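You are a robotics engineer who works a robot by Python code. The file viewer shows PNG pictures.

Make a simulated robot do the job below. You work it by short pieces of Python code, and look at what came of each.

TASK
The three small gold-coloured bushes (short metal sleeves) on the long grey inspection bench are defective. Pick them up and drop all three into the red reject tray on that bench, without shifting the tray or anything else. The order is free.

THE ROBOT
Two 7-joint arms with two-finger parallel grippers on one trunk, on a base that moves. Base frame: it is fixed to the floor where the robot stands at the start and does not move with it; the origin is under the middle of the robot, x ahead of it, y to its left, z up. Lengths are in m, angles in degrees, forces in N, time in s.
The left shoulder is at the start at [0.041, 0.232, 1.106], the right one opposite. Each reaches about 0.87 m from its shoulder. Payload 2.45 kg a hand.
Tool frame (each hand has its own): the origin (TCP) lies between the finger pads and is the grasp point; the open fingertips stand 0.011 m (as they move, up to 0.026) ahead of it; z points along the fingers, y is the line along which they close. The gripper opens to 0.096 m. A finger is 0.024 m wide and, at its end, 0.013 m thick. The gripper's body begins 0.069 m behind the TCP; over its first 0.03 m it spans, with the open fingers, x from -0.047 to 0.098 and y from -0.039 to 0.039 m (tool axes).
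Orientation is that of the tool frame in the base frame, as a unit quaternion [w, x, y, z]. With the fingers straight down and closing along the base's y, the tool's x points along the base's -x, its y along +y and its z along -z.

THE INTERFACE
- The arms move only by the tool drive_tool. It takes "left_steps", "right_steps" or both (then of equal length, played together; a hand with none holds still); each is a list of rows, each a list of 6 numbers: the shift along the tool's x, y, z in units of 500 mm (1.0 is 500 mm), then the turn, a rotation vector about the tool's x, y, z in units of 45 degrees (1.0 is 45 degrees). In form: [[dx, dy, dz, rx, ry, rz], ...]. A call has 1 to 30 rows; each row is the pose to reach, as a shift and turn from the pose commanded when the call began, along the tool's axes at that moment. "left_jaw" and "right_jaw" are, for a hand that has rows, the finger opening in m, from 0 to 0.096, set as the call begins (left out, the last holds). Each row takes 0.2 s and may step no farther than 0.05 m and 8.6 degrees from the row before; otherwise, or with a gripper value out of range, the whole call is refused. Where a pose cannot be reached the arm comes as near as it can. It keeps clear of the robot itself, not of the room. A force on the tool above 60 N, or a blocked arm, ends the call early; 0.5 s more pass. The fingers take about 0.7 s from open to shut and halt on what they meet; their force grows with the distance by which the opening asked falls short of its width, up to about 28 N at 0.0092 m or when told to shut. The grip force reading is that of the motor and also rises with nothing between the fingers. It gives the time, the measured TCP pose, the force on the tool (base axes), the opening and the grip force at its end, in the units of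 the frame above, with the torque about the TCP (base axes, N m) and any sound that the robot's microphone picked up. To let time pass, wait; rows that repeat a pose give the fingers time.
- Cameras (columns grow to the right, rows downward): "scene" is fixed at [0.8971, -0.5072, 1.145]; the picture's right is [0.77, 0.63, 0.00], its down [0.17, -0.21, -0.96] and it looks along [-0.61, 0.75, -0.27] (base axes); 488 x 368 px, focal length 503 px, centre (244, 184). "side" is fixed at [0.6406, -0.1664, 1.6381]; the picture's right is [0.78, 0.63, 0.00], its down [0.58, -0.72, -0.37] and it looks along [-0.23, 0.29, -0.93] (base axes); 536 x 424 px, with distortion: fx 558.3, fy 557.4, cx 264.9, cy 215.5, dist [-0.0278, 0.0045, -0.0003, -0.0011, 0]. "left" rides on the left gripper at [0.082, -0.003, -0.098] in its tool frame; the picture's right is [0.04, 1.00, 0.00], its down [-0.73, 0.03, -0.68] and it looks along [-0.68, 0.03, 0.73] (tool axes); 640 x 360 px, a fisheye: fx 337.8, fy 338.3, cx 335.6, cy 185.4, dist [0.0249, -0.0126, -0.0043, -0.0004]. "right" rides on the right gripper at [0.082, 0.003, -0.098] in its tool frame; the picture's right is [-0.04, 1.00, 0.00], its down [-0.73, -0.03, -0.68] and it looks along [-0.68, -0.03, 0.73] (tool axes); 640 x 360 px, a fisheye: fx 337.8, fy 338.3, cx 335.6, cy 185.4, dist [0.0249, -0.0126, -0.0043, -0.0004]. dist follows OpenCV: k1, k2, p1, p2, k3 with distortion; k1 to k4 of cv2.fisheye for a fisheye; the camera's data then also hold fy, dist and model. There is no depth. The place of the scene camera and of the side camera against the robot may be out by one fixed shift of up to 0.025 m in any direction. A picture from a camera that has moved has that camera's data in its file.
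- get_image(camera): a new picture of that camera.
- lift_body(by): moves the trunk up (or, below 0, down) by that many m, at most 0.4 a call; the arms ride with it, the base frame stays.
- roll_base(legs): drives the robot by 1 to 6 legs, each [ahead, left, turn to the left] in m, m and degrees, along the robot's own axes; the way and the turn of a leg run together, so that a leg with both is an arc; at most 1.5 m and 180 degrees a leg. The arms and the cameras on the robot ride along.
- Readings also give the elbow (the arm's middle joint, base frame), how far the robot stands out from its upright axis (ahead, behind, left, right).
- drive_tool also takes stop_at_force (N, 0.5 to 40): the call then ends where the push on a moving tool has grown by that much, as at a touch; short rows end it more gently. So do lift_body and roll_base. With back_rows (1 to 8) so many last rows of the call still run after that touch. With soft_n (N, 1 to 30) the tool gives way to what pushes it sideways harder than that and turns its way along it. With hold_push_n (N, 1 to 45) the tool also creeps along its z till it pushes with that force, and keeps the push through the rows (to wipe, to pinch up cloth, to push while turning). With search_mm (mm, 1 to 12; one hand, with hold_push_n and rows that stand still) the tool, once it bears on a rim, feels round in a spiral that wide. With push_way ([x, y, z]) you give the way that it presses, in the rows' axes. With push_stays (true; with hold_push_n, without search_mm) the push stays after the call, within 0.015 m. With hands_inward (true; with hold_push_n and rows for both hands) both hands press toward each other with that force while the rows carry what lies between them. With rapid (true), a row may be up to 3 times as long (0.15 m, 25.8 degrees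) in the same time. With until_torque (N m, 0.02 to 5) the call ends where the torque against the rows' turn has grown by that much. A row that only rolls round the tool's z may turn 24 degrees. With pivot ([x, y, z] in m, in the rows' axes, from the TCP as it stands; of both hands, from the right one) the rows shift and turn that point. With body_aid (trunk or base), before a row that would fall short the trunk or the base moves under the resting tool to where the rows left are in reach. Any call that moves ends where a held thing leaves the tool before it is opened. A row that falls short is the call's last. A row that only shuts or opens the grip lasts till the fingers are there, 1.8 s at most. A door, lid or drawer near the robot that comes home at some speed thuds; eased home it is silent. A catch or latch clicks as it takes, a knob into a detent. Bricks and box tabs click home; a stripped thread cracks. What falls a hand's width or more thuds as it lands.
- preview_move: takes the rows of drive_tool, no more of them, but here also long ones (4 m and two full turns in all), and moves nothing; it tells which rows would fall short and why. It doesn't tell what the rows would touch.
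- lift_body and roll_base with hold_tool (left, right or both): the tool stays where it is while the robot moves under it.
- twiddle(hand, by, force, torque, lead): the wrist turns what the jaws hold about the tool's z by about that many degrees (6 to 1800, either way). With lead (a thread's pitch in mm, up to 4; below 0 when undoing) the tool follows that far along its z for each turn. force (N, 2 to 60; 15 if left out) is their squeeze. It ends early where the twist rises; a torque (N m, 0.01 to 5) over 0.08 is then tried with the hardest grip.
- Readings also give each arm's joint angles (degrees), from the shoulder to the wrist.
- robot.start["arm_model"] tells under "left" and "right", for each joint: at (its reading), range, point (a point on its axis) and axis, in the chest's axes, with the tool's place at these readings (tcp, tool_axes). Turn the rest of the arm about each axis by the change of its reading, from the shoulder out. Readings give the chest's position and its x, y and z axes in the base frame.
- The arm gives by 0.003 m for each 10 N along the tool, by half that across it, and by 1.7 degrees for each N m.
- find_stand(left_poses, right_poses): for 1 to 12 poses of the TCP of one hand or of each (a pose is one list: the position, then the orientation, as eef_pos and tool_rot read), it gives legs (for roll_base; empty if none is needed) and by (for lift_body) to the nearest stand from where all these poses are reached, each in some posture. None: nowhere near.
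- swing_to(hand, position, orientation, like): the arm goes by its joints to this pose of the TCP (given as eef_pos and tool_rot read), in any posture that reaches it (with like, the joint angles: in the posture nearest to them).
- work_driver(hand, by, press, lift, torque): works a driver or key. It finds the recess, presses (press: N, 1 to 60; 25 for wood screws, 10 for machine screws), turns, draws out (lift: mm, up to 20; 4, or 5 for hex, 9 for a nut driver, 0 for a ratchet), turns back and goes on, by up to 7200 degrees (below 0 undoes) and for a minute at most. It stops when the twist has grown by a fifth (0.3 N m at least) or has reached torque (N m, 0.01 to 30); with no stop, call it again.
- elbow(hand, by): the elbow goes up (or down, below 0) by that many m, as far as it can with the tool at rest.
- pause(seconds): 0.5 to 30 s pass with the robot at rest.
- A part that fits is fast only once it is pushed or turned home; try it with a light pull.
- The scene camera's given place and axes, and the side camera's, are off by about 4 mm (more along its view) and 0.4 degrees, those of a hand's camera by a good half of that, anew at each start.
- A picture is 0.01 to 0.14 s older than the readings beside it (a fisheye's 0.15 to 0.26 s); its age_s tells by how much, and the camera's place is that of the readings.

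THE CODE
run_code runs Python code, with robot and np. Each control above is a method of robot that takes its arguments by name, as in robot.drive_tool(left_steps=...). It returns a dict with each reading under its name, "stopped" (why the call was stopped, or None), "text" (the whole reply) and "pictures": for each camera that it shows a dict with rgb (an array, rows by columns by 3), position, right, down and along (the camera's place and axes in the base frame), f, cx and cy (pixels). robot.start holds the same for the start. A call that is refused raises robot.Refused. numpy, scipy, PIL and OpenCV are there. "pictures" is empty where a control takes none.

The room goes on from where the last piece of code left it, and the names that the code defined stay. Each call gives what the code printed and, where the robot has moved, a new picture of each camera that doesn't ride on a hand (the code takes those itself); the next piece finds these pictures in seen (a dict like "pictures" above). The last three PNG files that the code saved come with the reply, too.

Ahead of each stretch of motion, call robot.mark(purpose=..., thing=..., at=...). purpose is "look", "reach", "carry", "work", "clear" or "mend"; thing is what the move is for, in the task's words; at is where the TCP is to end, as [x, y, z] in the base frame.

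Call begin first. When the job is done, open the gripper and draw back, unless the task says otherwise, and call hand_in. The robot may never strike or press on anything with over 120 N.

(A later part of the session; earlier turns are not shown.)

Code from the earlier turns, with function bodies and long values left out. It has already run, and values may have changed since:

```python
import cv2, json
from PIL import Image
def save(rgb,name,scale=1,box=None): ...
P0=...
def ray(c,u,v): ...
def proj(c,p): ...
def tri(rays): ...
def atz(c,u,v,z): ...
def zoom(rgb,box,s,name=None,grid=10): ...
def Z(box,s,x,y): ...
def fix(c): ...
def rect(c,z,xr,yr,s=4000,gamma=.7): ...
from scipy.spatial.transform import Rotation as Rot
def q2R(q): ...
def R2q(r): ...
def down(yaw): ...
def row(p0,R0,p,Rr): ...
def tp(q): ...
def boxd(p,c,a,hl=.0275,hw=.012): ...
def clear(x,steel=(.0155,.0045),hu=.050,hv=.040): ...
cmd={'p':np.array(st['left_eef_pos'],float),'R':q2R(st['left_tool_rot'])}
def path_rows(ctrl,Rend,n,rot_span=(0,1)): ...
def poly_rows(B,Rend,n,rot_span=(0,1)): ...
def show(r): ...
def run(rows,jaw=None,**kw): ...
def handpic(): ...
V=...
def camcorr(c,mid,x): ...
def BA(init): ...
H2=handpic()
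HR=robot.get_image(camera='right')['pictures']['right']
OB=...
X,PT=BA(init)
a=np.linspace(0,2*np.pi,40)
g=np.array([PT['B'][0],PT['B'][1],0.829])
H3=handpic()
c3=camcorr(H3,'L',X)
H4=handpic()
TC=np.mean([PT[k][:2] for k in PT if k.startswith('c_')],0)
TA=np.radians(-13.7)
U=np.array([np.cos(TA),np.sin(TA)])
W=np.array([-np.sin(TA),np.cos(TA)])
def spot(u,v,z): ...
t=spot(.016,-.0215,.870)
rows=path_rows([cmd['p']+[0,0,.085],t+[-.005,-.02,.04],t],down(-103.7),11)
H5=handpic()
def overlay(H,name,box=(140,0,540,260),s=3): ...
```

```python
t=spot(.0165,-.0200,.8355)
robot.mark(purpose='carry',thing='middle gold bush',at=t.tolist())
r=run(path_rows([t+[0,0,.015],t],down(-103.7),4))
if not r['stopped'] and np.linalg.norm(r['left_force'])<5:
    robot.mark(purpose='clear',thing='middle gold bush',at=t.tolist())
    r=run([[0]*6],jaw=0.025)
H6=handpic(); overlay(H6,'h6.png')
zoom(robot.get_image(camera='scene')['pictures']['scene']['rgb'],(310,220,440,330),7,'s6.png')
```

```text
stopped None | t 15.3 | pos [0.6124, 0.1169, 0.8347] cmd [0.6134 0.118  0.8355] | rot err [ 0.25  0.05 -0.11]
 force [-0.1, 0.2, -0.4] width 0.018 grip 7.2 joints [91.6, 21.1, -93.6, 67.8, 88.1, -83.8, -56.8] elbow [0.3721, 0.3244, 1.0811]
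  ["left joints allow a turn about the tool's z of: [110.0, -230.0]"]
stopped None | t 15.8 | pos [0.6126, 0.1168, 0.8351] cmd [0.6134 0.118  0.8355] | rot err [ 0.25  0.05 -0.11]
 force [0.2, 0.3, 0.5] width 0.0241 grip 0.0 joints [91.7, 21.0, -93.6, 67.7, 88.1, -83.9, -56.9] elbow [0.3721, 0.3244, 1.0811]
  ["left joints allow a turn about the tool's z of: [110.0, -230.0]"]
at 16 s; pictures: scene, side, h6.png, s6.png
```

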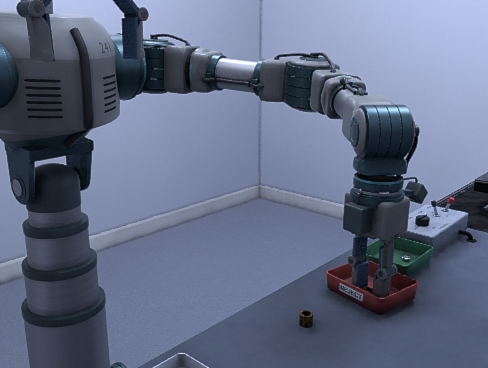

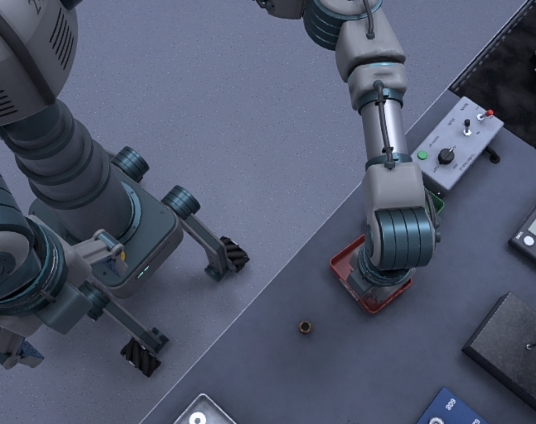

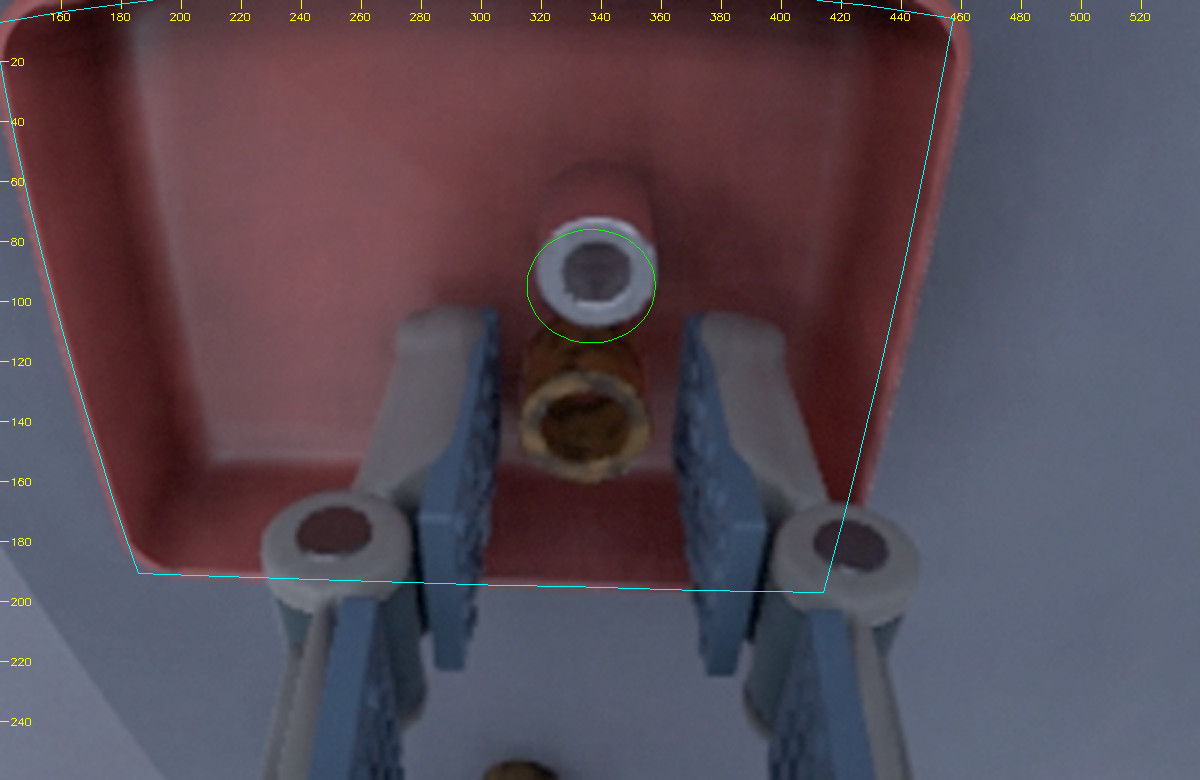

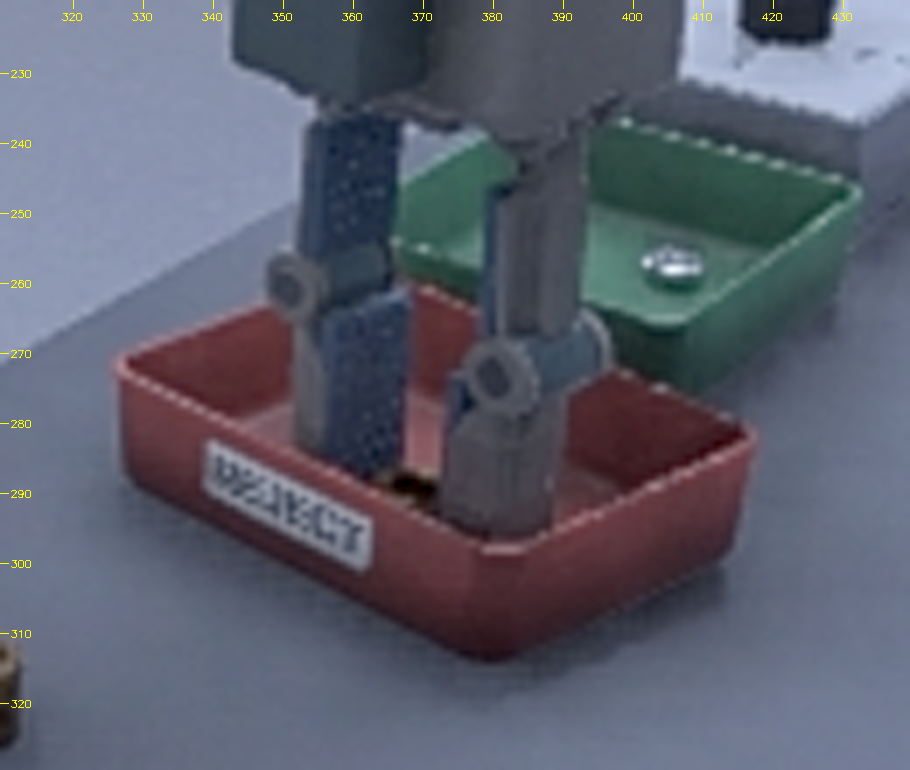

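```python
cR=camcorr(HR,'R',X); c2=camcorr(H2,'L',X); c3=camcorr(H3,'L',X)
print('silver corner',tri([ray(cR,*Z((300,40),5,252,532)),ray(c2,*Z((0,0),2,424,524))]), tri([ray(cR,*Z((300,40),5,264,152)),ray(c2,*Z((0,0),2,196,112))]))
zoom(H3['rgb'],(430,200,590,330),6,'h3b.png')
pr=np.array(r['right_eef_pos']);Rr=q2R(r['right_tool_rot'])
A2=PT['A2']
for yaw,yaw2 in ((76.3,76.3),(45,76.3),(45,-13.7)):
    pts=[([A2[0],A2[1],.89],yaw),([A2[0],A2[1],.829],yaw),([A2[0],A2[1],.89],yaw),(spot(-.016,-.02,.88),yaw2),(spot(-.016,-.02,.845),yaw2),(spot(-.028,.006,.88),yaw2),(spot(-.028,.006,.835),yaw2)]
    print('R',yaw,yaw2,robot.preview_move(right_steps=[row(pr,Rr,p,down(y)) for p,y in pts])['text'])
for tilt in (0,10,15,20):
    Rt=down(-31)*Rot.from_euler('y',-tilt,degrees=True)
    print('L',tilt,Rt.apply([0,0,1]).round(2),robot.preview_move(left_steps=[row(cmd['p'],cmd['R'],p,Rt) for p in ([.6,0,.89],[A2[0],A2[1],.88],[A2[0],A2[1],.829])])['text'])
```

```text
silver corner (array([ 0.64422532, -0.16029386,  0.82394121]), [0.0002, 0.0002]) (array([ 0.52107271, -0.1548791 ,  0.82220913]), [0.0007, 0.0007])
R 76.3 76.3 right hand would fall short: row 1, 2, 3, 4, 5, 6, 7 (row 1: joint 7 at its end (1 is at the shoulder); short by 0.132 m and 29.0 degrees; the last pose is in reach with the trunk moved by -0.15 m; with body_aid the robot looks for a place from which the rows are in reach)
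R 45 76.3 right hand would fall short: row 1, 2, 3, 4, 5, 6, 7 (row 1: joint 7 at its end (1 is at the shoulder); short by 0.051 m and 7.0 degrees; the last pose is in reach with the trunk moved by -0.15 m; with body_aid the robot looks for a place from which the rows are in reach)
R 45 -13.7 right hand would fall short: row 1, 2, 3, 4, 5, 6, 7 (row 1: joint 7 at its end (1 is at the shoulder); short by 0.051 m and 7.0 degrees; the last pose is in reach with the trunk moved by -0.2 m; with body_aid the robot looks for a place from which the rows are in reach)
L 0 [ 0.  0. -1.] left hand would fall short: row 2, 3 (row 2: joint 2 at its end (1 is at the shoulder); short by 0.055 m and 0.0 degrees; no clear posture reaches the last pose from here; it does with the base 0.071 m ahead and -0.071 to the left; it does with the tool turned by [-15.0, -26.0, 0.0] degrees about the base axes; with body_aid the robot looks for a place from which the rows are in reach)
L 10 [ 0.15 -0.09 -0.98] left hand would fall short: row 2, 3 (row 2: joint 2 at its end (1 is at the shoulder); short by 0.007 m and 0.0 degrees; the last pose is in reach with the trunk moved by -0.05 m; with body_aid the robot looks for a place from which the rows are in reach)
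L 15 [ 0.22 -0.13 -0.97] every row is in reach
L 20 [ 0.29 -0.18 -0.94] every row is in reach
at 16 s; pictures: scene, side, h3b.png
```

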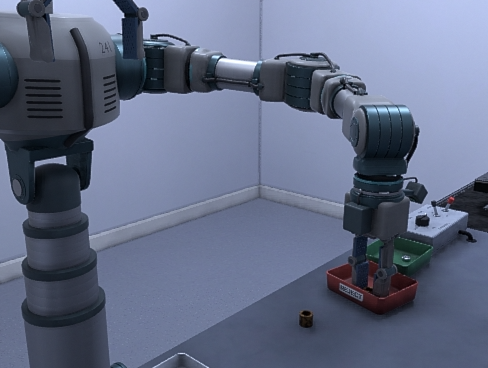

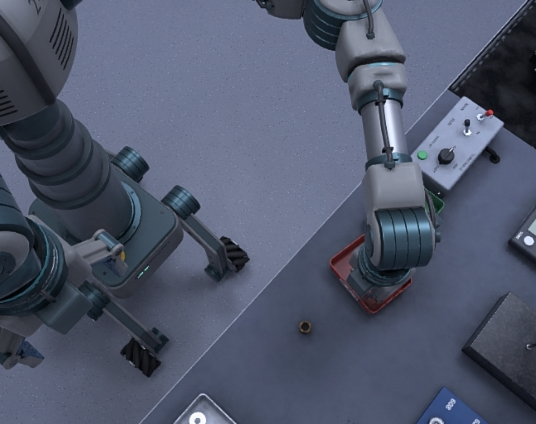

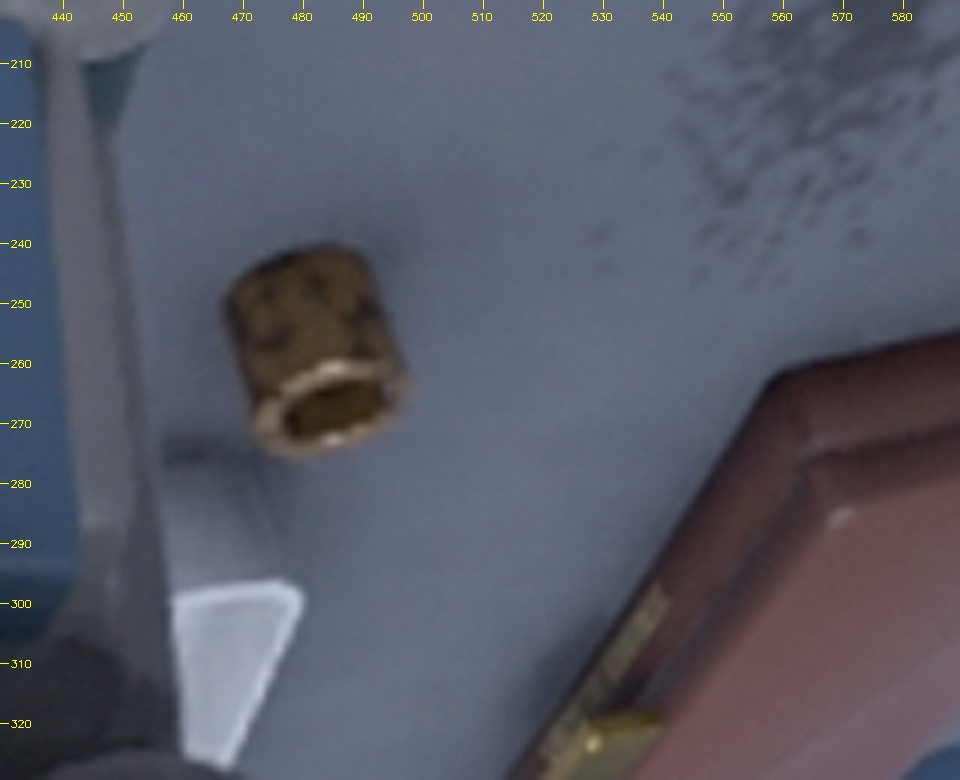

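```python
V.update({'H3':(H3,'L'),'H5':(H5,'L'),'H6':(H6,'L')})
OB+=[('H3','B',Z((160,40),3,541,314),.7),('H3','A2',Z((430,200),6,332,411),.7),
     ('H5','steel',Z((140,0),3,598,152),.7),('H6','steel',Z((140,0),3,596,271),.7),('H5','C',Z((140,0),3,527,710),.7),
     ('H5','c_near_r',Z((140,0),3,207,417),1.5),('H6','c_near_r',Z((140,0),3,140,560),1.5),
     ('H6','c_far_l',Z((140,0),3,958,22),2.5)]
X,PT=BA(PT)
c6=camcorr(H6,'L',X)
zr=np.mean([PT[k][2] for k in PT if k.startswith('c_')]); print('rim z',zr)
im=rect(c6,zr,(.53,.675),(.075,.205),s=6000)
def px(p): return (int((.205-p[1])*6000),int((.675-p[0])*6000))
for u in np.arange(-.05,.051,.01): cv2.line(im,px(spot(u,-.04,0)),px(spot(u,.04,0)),(0,255,255),1)
for v in np.arange(-.04,.041,.01): cv2.line(im,px(spot(-.05,v,0)),px(spot(.05,v,0)),(0,255,255),1)
Image.fromarray(im).save('tray.png')
def uv_(p): return np.round([(p[:2]-TC)@U,(p[:2]-TC)@W],4)
print('steel',uv_(PT['steel']),'B in tray',uv_(atz(c6,*Z((140,0),3,585,426),.8195)))
```

```text
cost 37.7 n 156 shift [-0.0131  0.0206  0.0099] fingers [0.0095 0.0244 0.0484 0.0208 0.9846] L [-0.0014  0.0005  0.0042] [-0.13  0.14  0.17]
A [ 0.5846 -0.0781  0.816 ] [0.0004 0.0004 0.0013]
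B [ 0.5742 -0.0234  0.8158] [0.0004 0.0004 0.0013]
C [0.5761 0.0141 0.8159] [0.0003 0.0004 0.0013]
steel [0.6192 0.1439 0.8246] [0.0004 0.0004 0.0013]
c_near_r [0.5448 0.1155 0.8277] [0.0008 0.0007 0.0015]
c_near_l [0.5639 0.1929 0.8276] [0.001  0.0011 0.002 ]
c_far_l [0.6612 0.1686 0.8285] [0.0009 0.0008 0.0019]
c_far_r [0.6422 0.0915 0.8286] [0.001  0.0011 0.0018]
A2 [ 0.6489 -0.134   0.8146] [0.0008 0.0014 0.0016]
rim z 0.8280966665948566
steel [0.016  0.0065] B in tray [ 0.0158 -0.0193]
at 16 s; pictures: tray.png
```

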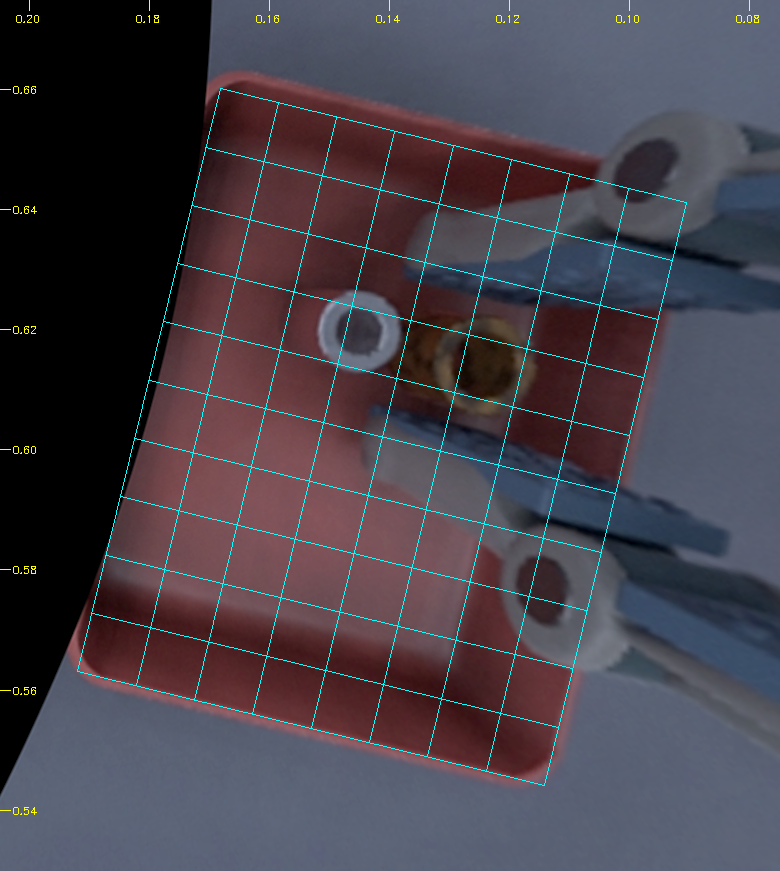

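```python
g=np.array([PT['C'][0],PT['C'][1],0.829]); t=g+[0.0006,0.0,0]
rows=path_rows([cmd['p']+[0,0,.04],cmd['p']+[0,0,.08],t+[0,0,.09],t+[0,0,.04],t],down(-103.7),11)
robot.mark(purpose='reach',thing='left-most gold bush',at=g.tolist())
r=run(rows,jaw=0.030)
H7=handpic(); zoom(H7['rgb'],(160,40,520,260),3,'h7.png',grid=20)
print('C expected at',proj(camcorr(H7,'L',X),PT['C']))
if not r['stopped'] and np.linalg.norm((np.array(r['left_eef_pos'])-g)[:2])<.0025 and np.linalg.norm(r['left_force'])<4:
    r=run([[0]*6],jaw=0.0155)
    H8=handpic(); zoom(H8['rgb'],(160,40,520,260),3,'h8.png',grid=20)
```

```text
stopped None | t 18.5 | pos [0.5747, 0.0134, 0.8285] cmd [0.5767 0.0141 0.829 ] | rot err [ 0.18  0.14 -0.11]
 force [0.8, -0.5, -0.1] width 0.0294 grip 0.1 joints [91.4, 10.9, -94.5, 69.5, 87.6, -83.6, -45.0] elbow [0.3799, 0.2634, 1.0782]
  ["left joints allow a turn about the tool's z of: [120.0, -220.0]"]
C expected at [[338.76128829 148.7859748 ]]
stopped None | t 19.0 | pos [0.5751, 0.0133, 0.829] cmd [0.5767 0.0141 0.829 ] | rot err [-0.02 -0.16 -0.11]
 force [-0.4, 0.2, 0.2] width 0.0178 grip 6.0 joints [91.3, 11.2, -94.4, 69.9, 87.5, -83.3, -44.8] elbow [0.3803, 0.2725, 1.0741]
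  ["left joints allow a turn about the tool's z of: [120.0, -220.0]"]
at 19 s; pictures: scene, side, h7.png, h8.png
```

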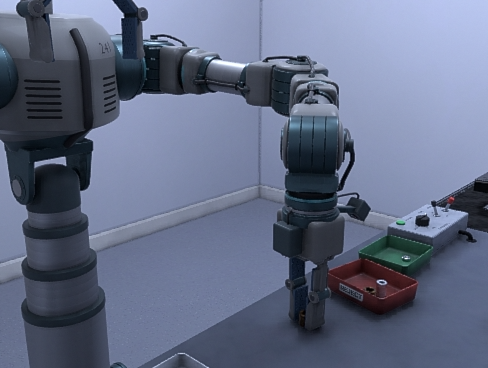

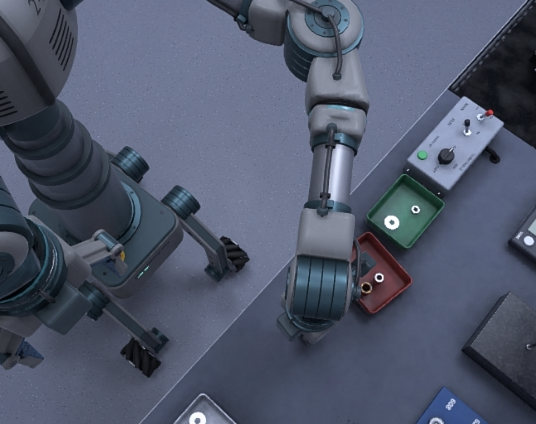

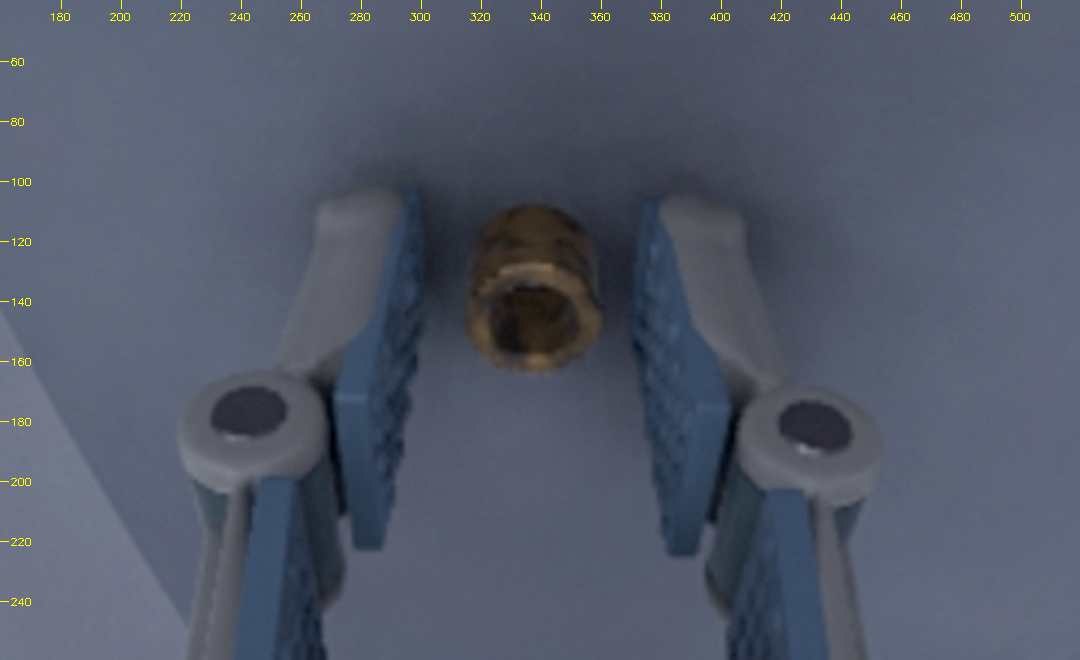

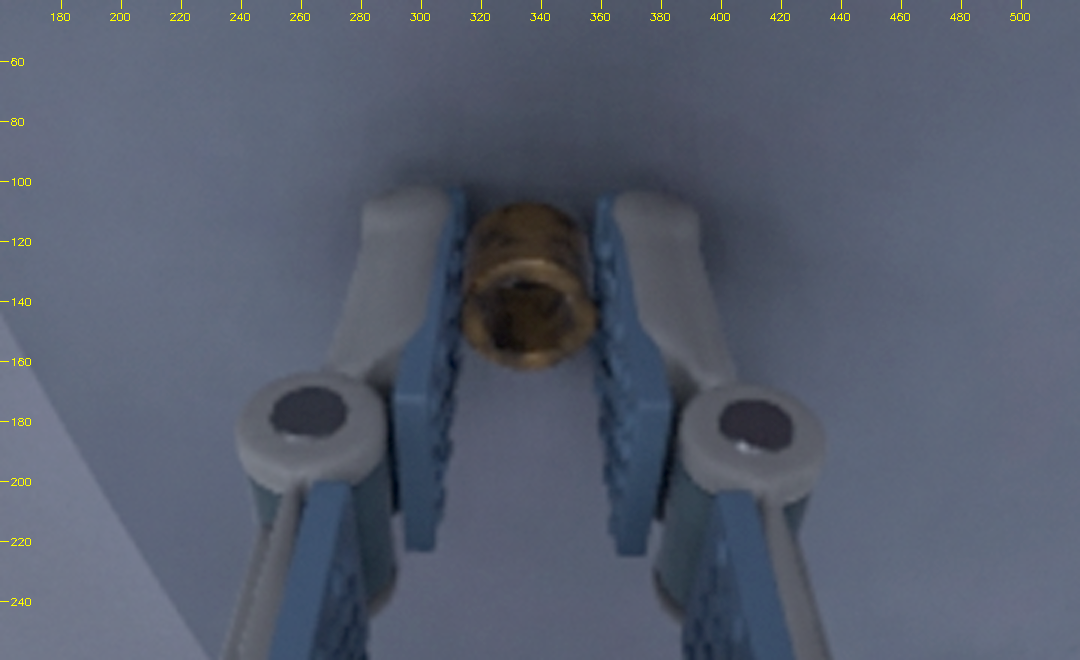

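```python
t=spot(-.0135,-.019,.8485)
rows=path_rows([cmd['p']+[0,0,.06],cmd['p']+[0,0.03,.07],t+[0,0,.06],t+[0,0,.025],t],down(-103.7),11)
for q in rows: print((cmd['p']+cmd['R'].apply(np.array(q[:3])*.5)).round(3),end=' ')
robot.mark(purpose='carry',thing='left-most gold bush',at=t.tolist())
r=run(rows)
if not r['stopped'] and np.linalg.norm(r['left_force'])<4 and r['left_gripper_width']>.017:
    robot.mark(purpose='clear',thing='left-most gold bush',at=t.tolist())
    r=run([[0]*6],jaw=0.026)
H9=handpic(); overlay(H9,'h9.png')
zoom(robot.get_image(camera='scene')['pictures']['scene']['rgb'],(310,220,440,330),7,'s9.png')
A2=PT['A2']
fs=robot.find_stand(left_poses=[[A2[0],A2[1],.829]+R2q(down(-103.7)),[A2[0],A2[1],.89]+R2q(down(-103.7)),list(spot(-.028,.008,.848))+R2q(down(-13.7))]); print(fs['text'])
```

```text
[0.577 0.014 0.836] [0.577 0.016 0.849] [0.577 0.021 0.864] [0.578 0.034 0.879] [0.579 0.054 0.889] [0.58  0.075 0.893] [0.582 0.097 0.89 ] [0.583 0.114 0.882] [0.584 0.124 0.868] [0.585 0.126 0.856] [0.585 0.126 0.848] stopped None | t 21.7 | pos [0.5839, 0.1257, 0.8507] cmd [0.5845 0.126  0.8485] | rot err [ 0.23 -0.11 -0.11]
 force [0.2, 1.0, -0.7] width 0.0178 grip 5.3 joints [93.0, 26.0, -93.9, 78.0, 88.4, -84.7, -51.6] elbow [0.3622, 0.3538, 1.0913]
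  ["left joints allow a turn about the tool's z of: [120.0, -220.0]"]
stopped None | t 22.2 | pos [0.5843, 0.1257, 0.8506] cmd [0.5845 0.126  0.8485] | rot err [ 0.25  0.05 -0.11]
 force [-0.6, -0.4, 0.4] width 0.0256 grip 0.1 joints [93.0, 26.0, -93.8, 77.9, 88.4, -84.7, -51.7] elbow [0.3624, 0.3575, 1.0917]
  ["left joints allow a turn about the tool's z of: [120.0, -220.0]"]
legs: [[0.15, -0.15, 0.0]]
by: 0.0
at 22 s; pictures: scene, side, h9.png, s9.png
```

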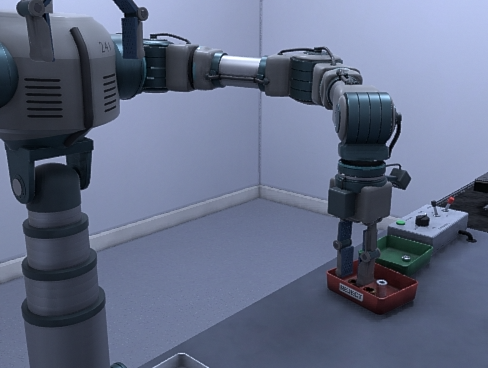

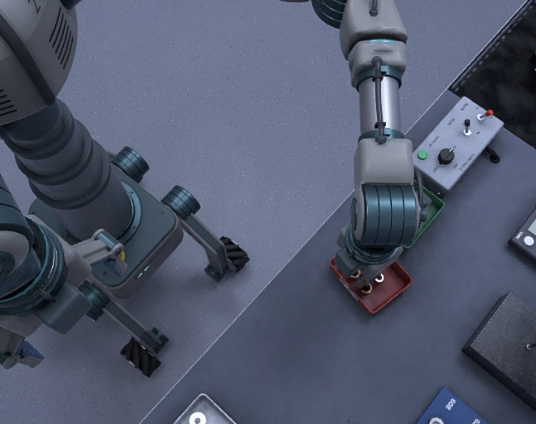

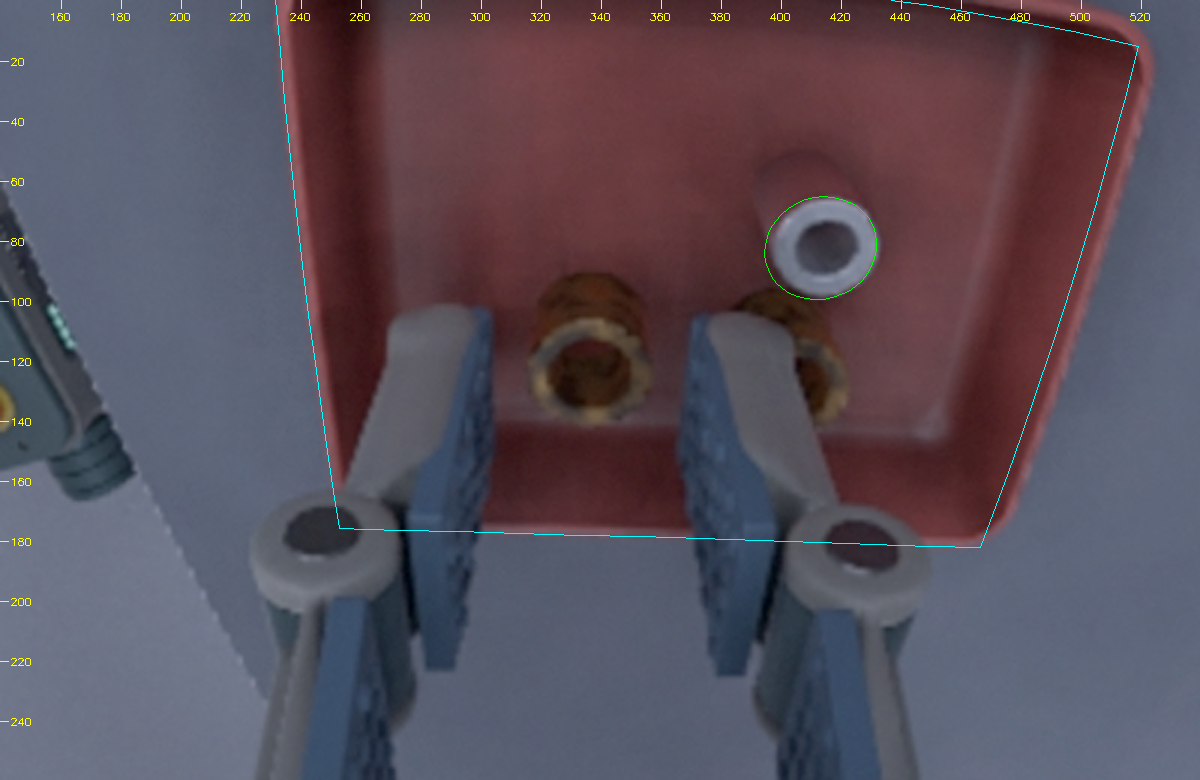

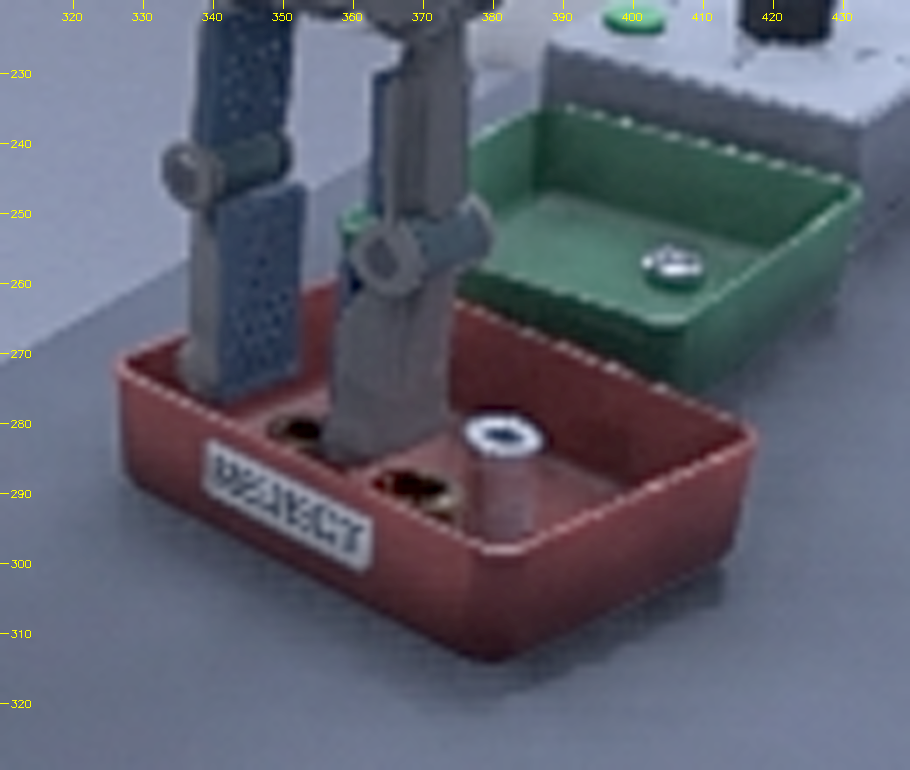

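```python
HR2=robot.get_image(camera='right')['pictures']['right']
zoom(HR2['rgb'],(0,0,640,360),2,'hr2.png',grid=40)
cs=camcorr(P0['side'],'side',X); cR=camcorr(HR2,'R',X)
print('wheels',atz(cs,141,357,.05).round(3),atz(cs,230,256,.05).round(3),atz(cs,150,376,.05).round(3))
print('bench edge',atz(cs,141,422,.8).round(3),atz(cs,398,143,.8).round(3),atz(cR,212,38,.8).round(3))
print('floor pts',[atz(cR,u,v,0).round(3) for u,v in ((80,72),(205,46),(295,28))])
print('A2 from right cam',atz(cR,367.3,143.5,.816).round(4),PT['A2'])
print(r['stands out'],r['robot x, y, heading'])
for d in ((.071,-.071),(.06,-.09),(.08,-.08)):
    q=PT['A2']-[d[0],d[1],0]
    print(d,robot.preview_move(left_steps=[row(cmd['p'],cmd['R'],p,down(-103.7)) for p in ([.584,.11,.89],[q[0],q[1],.89],[q[0],q[1],.829])])['text'])
```

```text
wheels [ 0.223 -0.195  0.05 ] [0.226 0.19  0.05 ] [ 0.278 -0.217  0.05 ]
bench edge [ 0.476 -0.239  0.8  ] [0.509 0.372 0.8  ] [ 0.466 -0.345  0.8  ]
floor pts [array([ 0.726, -1.374,  0.   ]), array([ 0.725, -0.7  ,  0.   ]), array([ 0.693, -0.336,  0.   ])]
A2 from right cam [ 0.6475 -0.133   0.816 ] [ 0.64887208 -0.13396769  0.81457217]
[0.638, 0.275, 0.426, 0.506] [0.0012, -0.0021, 0.2]
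(0.071, -0.071) every row is in reach
(0.06, -0.09) every row is in reach
(0.08, -0.08) every row is in reach
at 22 s; pictures: scene, side, hr2.png
```

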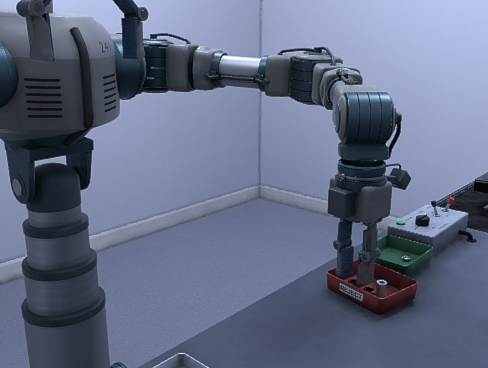

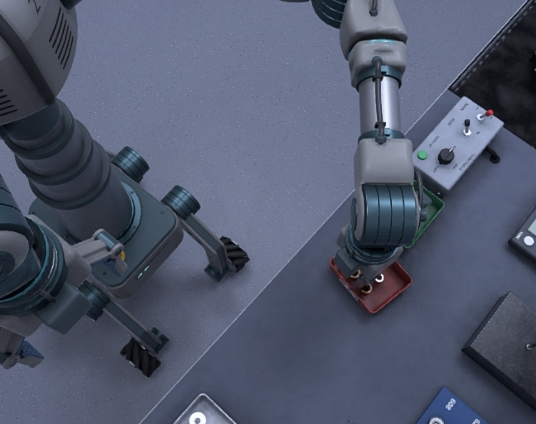

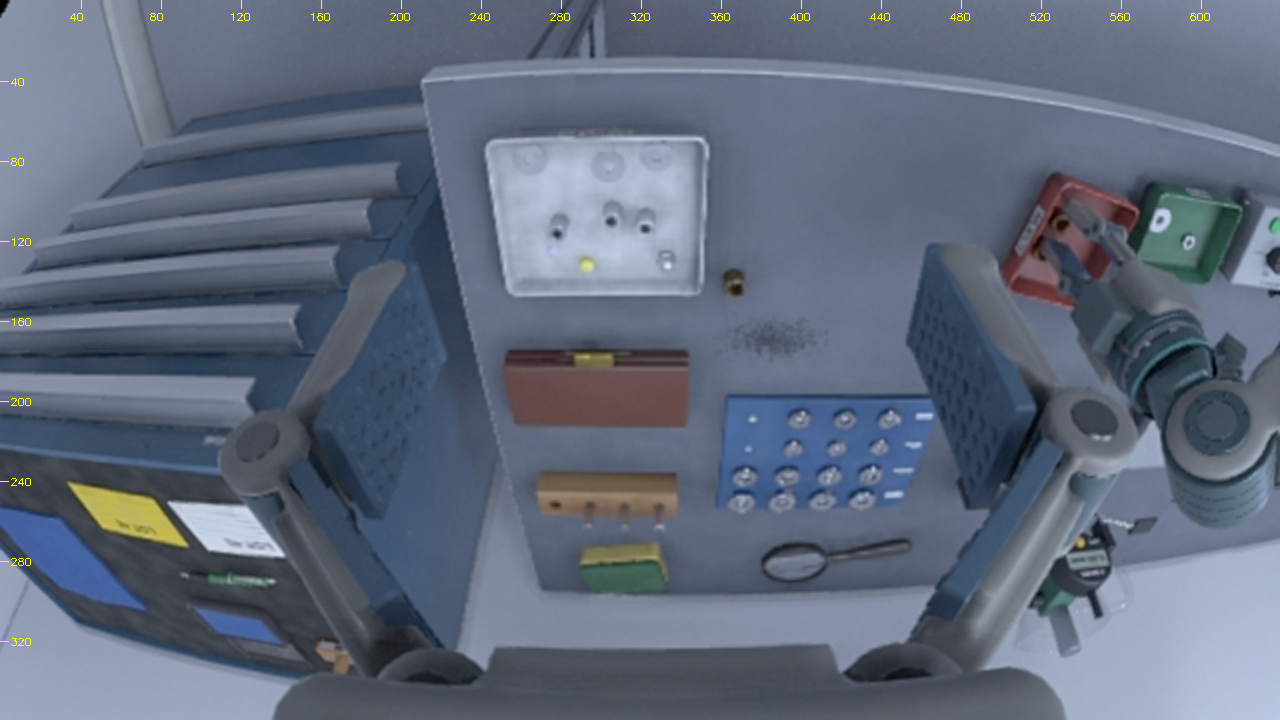

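```python
A2=np.array([0.6485,-0.1335,0.816]); d=np.array([.07,-.08,0])
t=np.r_[(A2-d)[:2],0.882]
rows=path_rows([cmd['p']+[0,0,.035],cmd['p']+[0,-.01,.055],t+[0,.06,.01],t],down(-103.7),9)
robot.mark(purpose='mend',thing='gold bush that slipped away',at=[A2[0],A2[1],0.882])
r=run(rows,jaw=0.032)
if not r['stopped']:
    before=np.array(r['left_eef_pos'])
    r=robot.roll_base(legs=[[0.07,-0.08,0]])
    cmd['p']=np.array(r['left_eef_pos'],float); cmd['R']=q2R(r['left_tool_rot']); show(r); print(r['robot x, y, heading'],r['left_tool_rot'])
H10=handpic(); zoom(H10['rgb'],(160,20,520,240),3,'h10.png',grid=20)
print('expected',proj(camcorr(H10,'L',X),A2))
```

```text
stopped None | t 25.2 | pos [0.5777, -0.0538, 0.8825] cmd [ 0.5785 -0.0535  0.882 ] | rot err [ 0.07 -0.09 -0.11]
 force [0.8, 0.0, 0.6] width 0.0319 grip 0.1 joints [95.5, 0.3, -92.2, 59.4, 90.7, -87.9, -44.7] elbow [0.3871, 0.2026, 1.106]
  ["left joints allow a turn about the tool's z of: [120.0, -210.0]"]
stopped None | t 27.0 | pos [0.6485, -0.1367, 0.8822] cmd [ 0.6485 -0.1367  0.8822] | rot err [0. 0. 0.]
 force [0.2, 0.3, 0.2] width 0.0319 grip 0.0 joints [95.5, 0.1, -92.2, 59.3, 90.7, -88.0, -44.7] elbow [0.4525, 0.1218, 1.1045]
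[0.0717, -0.0823, -0.2] [-0.002, 0.788, 0.616, 0.001]
expected [[334.90056539  80.75171178]]
at 27 s; pictures: scene, side, h10.png
```

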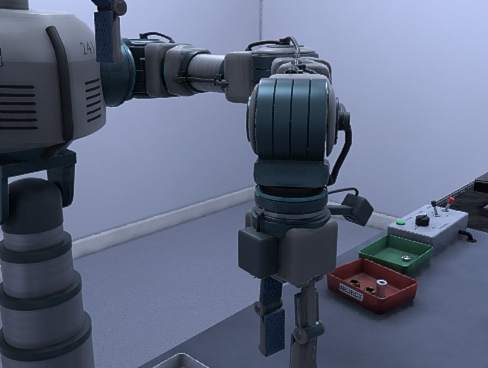

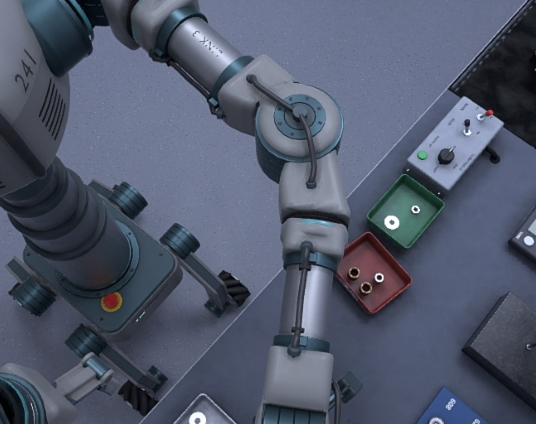

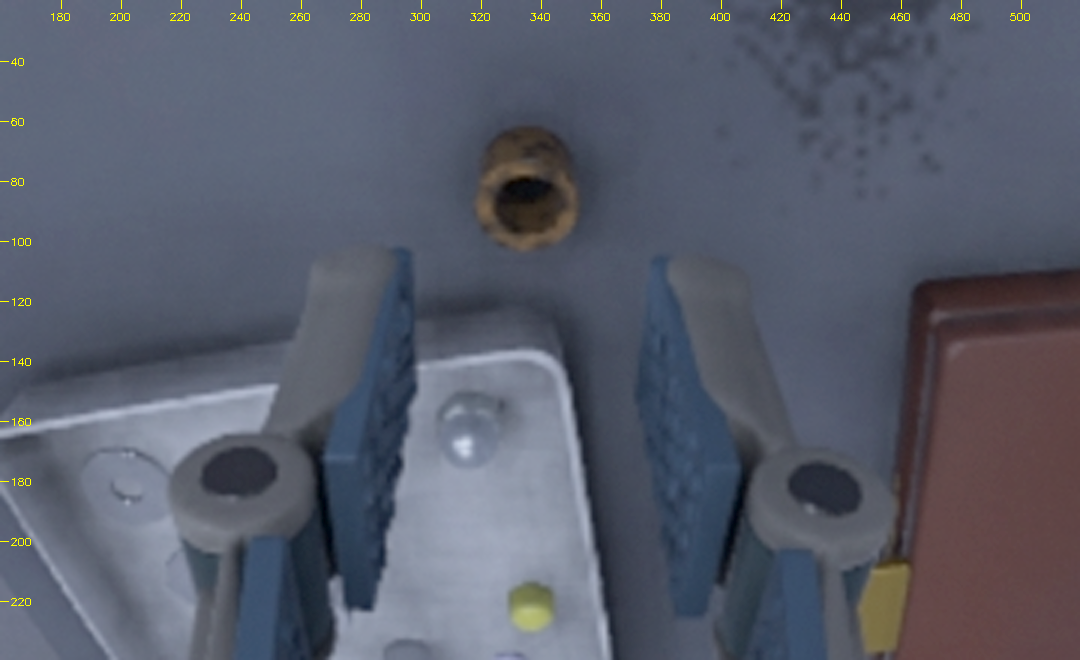

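```python
c10=camcorr(H10,'L',X)
q=atz(c10,*Z((160,20),3,528,205),.8165); print('bush',q.round(4),'silver rim',atz(c10,*Z((160,20),3,520,349),.823).round(4),atz(c10,*Z((160,20),3,420,362),.823).round(4))
g=np.array([q[0],q[1],.8288])
robot.mark(purpose='mend',thing='gold bush that slipped away',at=g.tolist())
r=run(path_rows([g+[0,0,.03],g],down(-103.7),5))
H11=handpic(); zoom(H11['rgb'],(160,40,520,260),3,'h11.png',grid=20)
```

```text
bush [ 0.648  -0.1374  0.8165] silver rim [ 0.6413 -0.1628  0.823 ] [ 0.6224 -0.1618  0.823 ]
stopped None | t 28.3 | pos [0.6467, -0.1358, 0.8294] cmd [ 0.648  -0.1374  0.8288] | rot err [ 0.16 -0.02 -0.11]
 force [0.8, 0.4, -0.8] width 0.0319 grip 0.1 joints [90.6, -0.4, -93.7, 57.9, 87.3, -84.1, -45.2] elbow [0.4528, 0.1178, 1.0754]
  ["left joints allow a turn about the tool's z of: [120.0, -220.0]"]
at 28 s; pictures: scene, side, h11.png
```

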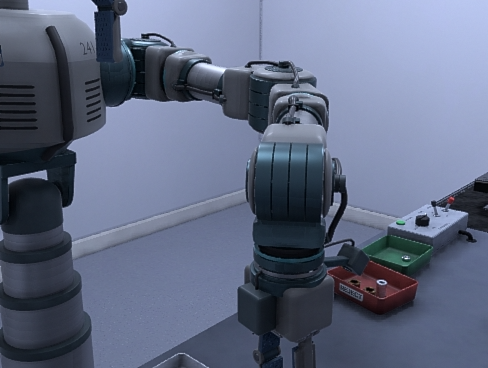

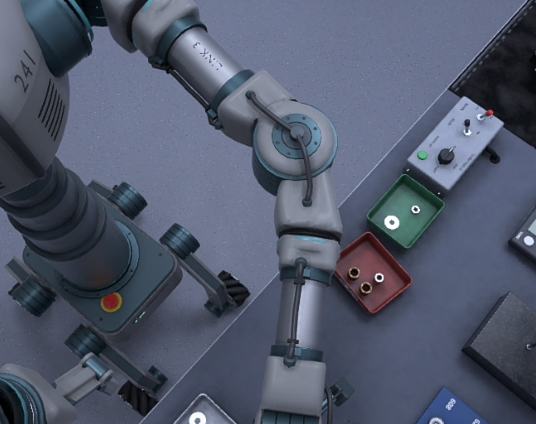

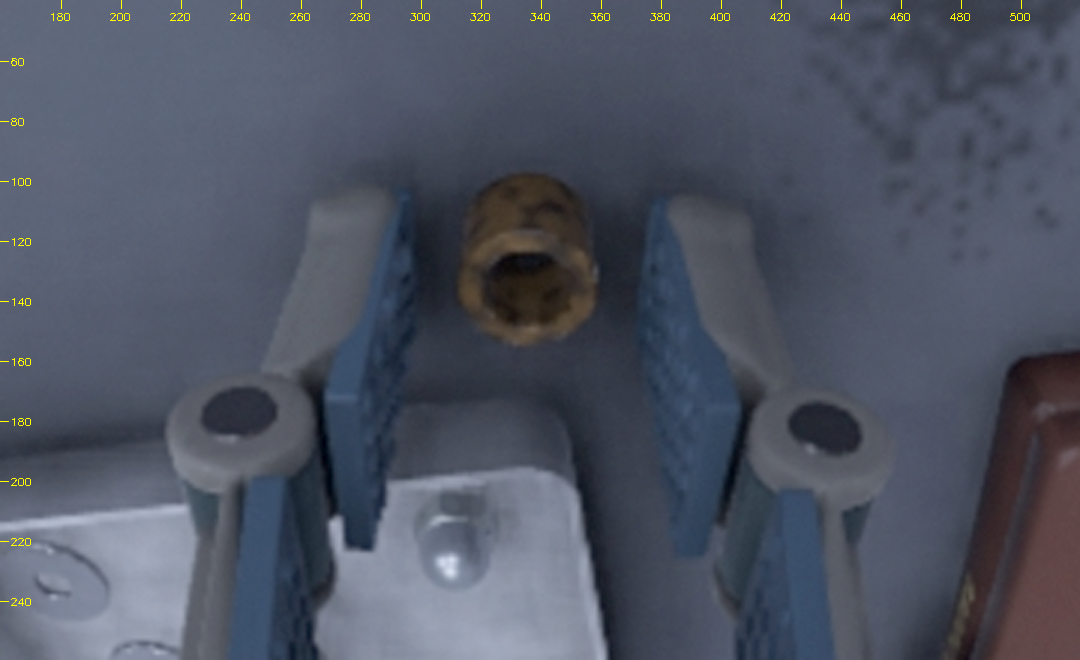

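```python
r=run([[0.0035/.5,0,0,0,0,0]])
r=run([[0]*6],jaw=0.0155)
H12=handpic(); zoom(H12['rgb'],(160,40,520,260),3,'h12.png',grid=20)
```

```text
stopped None | t 28.8 | pos [0.6478, -0.1325, 0.8295] cmd [ 0.6488 -0.134   0.8288] | rot err [ 0.16 -0.02 -0.11]
 force [0.3, 0.3, -0.2] width 0.0319 grip 0.1 joints [90.6, 0.2, -93.6, 58.5, 87.2, -84.1, -45.2] elbow [0.4534, 0.1218, 1.0736]
  ["left joints allow a turn about the tool's z of: [120.0, -220.0]"]
stopped None | t 29.6 | pos [0.6479, -0.1325, 0.8294] cmd [ 0.6488 -0.134   0.8288] | rot err [ 0.25  0.05 -0.11]
 force [0.1, 0.1, -0.2] width 0.0174 grip 5.2 joints [90.5, 0.2, -93.6, 58.3, 87.2, -84.2, -45.3] elbow [0.4534, 0.1218, 1.0736]
  ["left joints allow a turn about the tool's z of: [120.0, -220.0]"]
at 30 s; pictures: scene, side, h12.png
```

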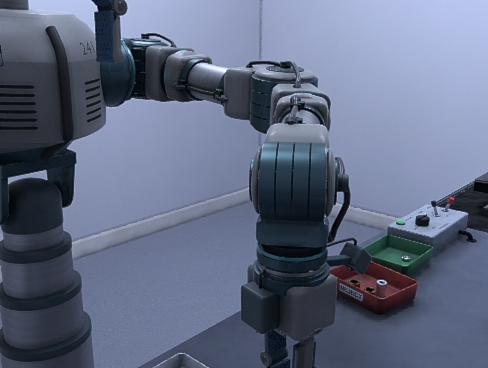

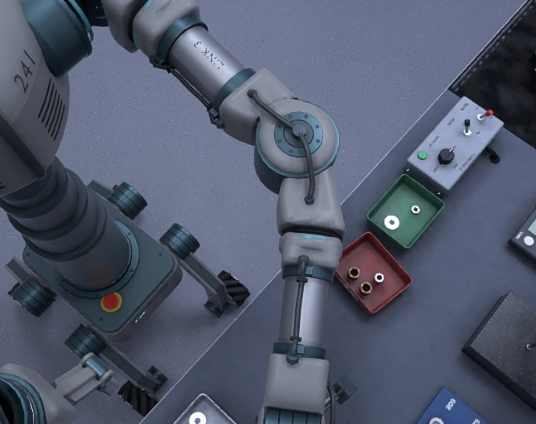

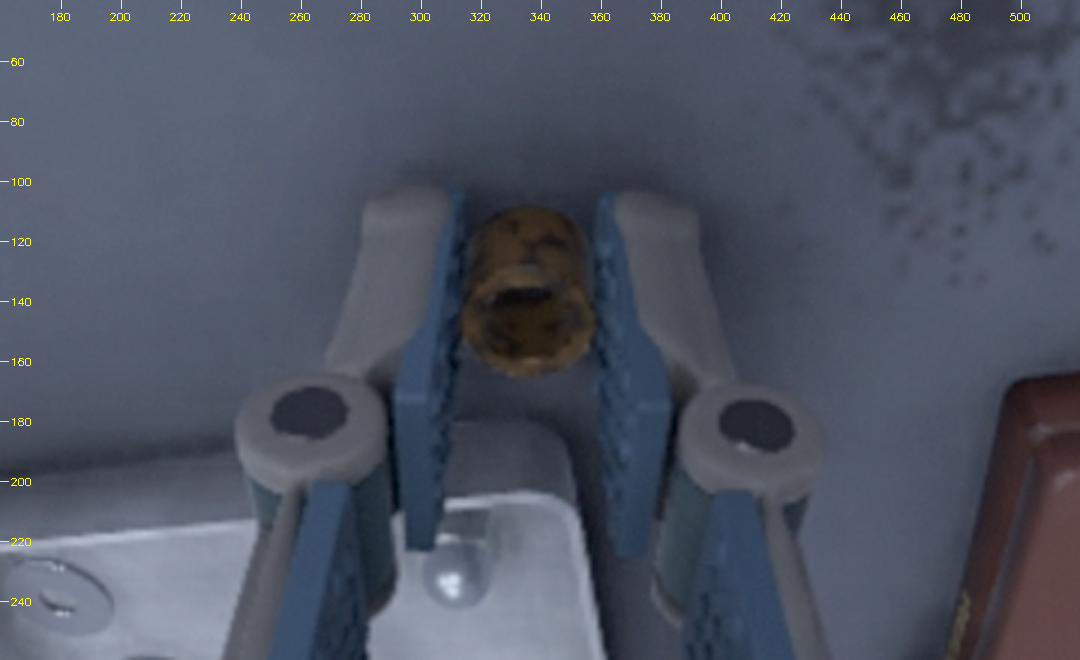

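```python
t=spot(-.027,.007,.8485)
rows=path_rows([cmd['p']+[0,0,.07],cmd['p']+[-.01,0.06,.09],t+[0,-.02,.075],t+[0,0,.04],t],down(-13.7),18,rot_span=(.06,.92))
for q in rows: print((cmd['p']+cmd['R'].apply(np.array(q[:3])*.5)).round(3),round(q[5]*45),end=' ')
pv=robot.preview_move(left_steps=rows)['text']; print(pv)
if 'every row' in pv:
    robot.mark(purpose='carry',thing='last gold bush',at=t.tolist())
    r=run(rows)
    H13=handpic(); overlay(H13,'h13.png')
    zoom(robot.get_image(camera='scene')['pictures']['scene']['rgb'],(310,220,440,330),7,'s13.png')
```

```text
[ 0.649 -0.134  0.836] 0 [ 0.648 -0.132  0.848] 0 [ 0.647 -0.125  0.862] -4 [ 0.644 -0.113  0.876] -9 [ 0.64  -0.094  0.888] -16 [ 0.634 -0.072  0.896] -23 [ 0.628 -0.048  0.902] -30 [ 0.622 -0.022  0.905] -38 [0.615 0.005 0.907] -46 [0.608 0.032 0.907] -54 [0.601 0.058 0.906] -62 [0.595 0.083 0.903] -69 [0.589 0.106 0.898] -76 [0.584 0.126 0.89 ] -83 [0.58  0.142 0.88 ] -88 [0.578 0.151 0.867] -90 [0.578 0.154 0.856] -90 [0.578 0.154 0.848] -90 every row is in reach
stopped None | t 34.4 | pos [0.5755, 0.1562, 0.848] cmd [0.5776 0.1545 0.8485] | rot err [-0.25 -0.2  -0.08]
 force [0.1, 0.2, 1.1] width 0.0174 grip 5.3 joints [93.7, 49.3, -94.4, 102.5, 87.0, -84.0, 39.7] elbow [0.358, 0.3902, 1.0895]
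  ["left joints allow a turn about the tool's z of: [210.0, -130.0]"]
at 34 s; pictures: scene, side, h13.png, s13.png
```

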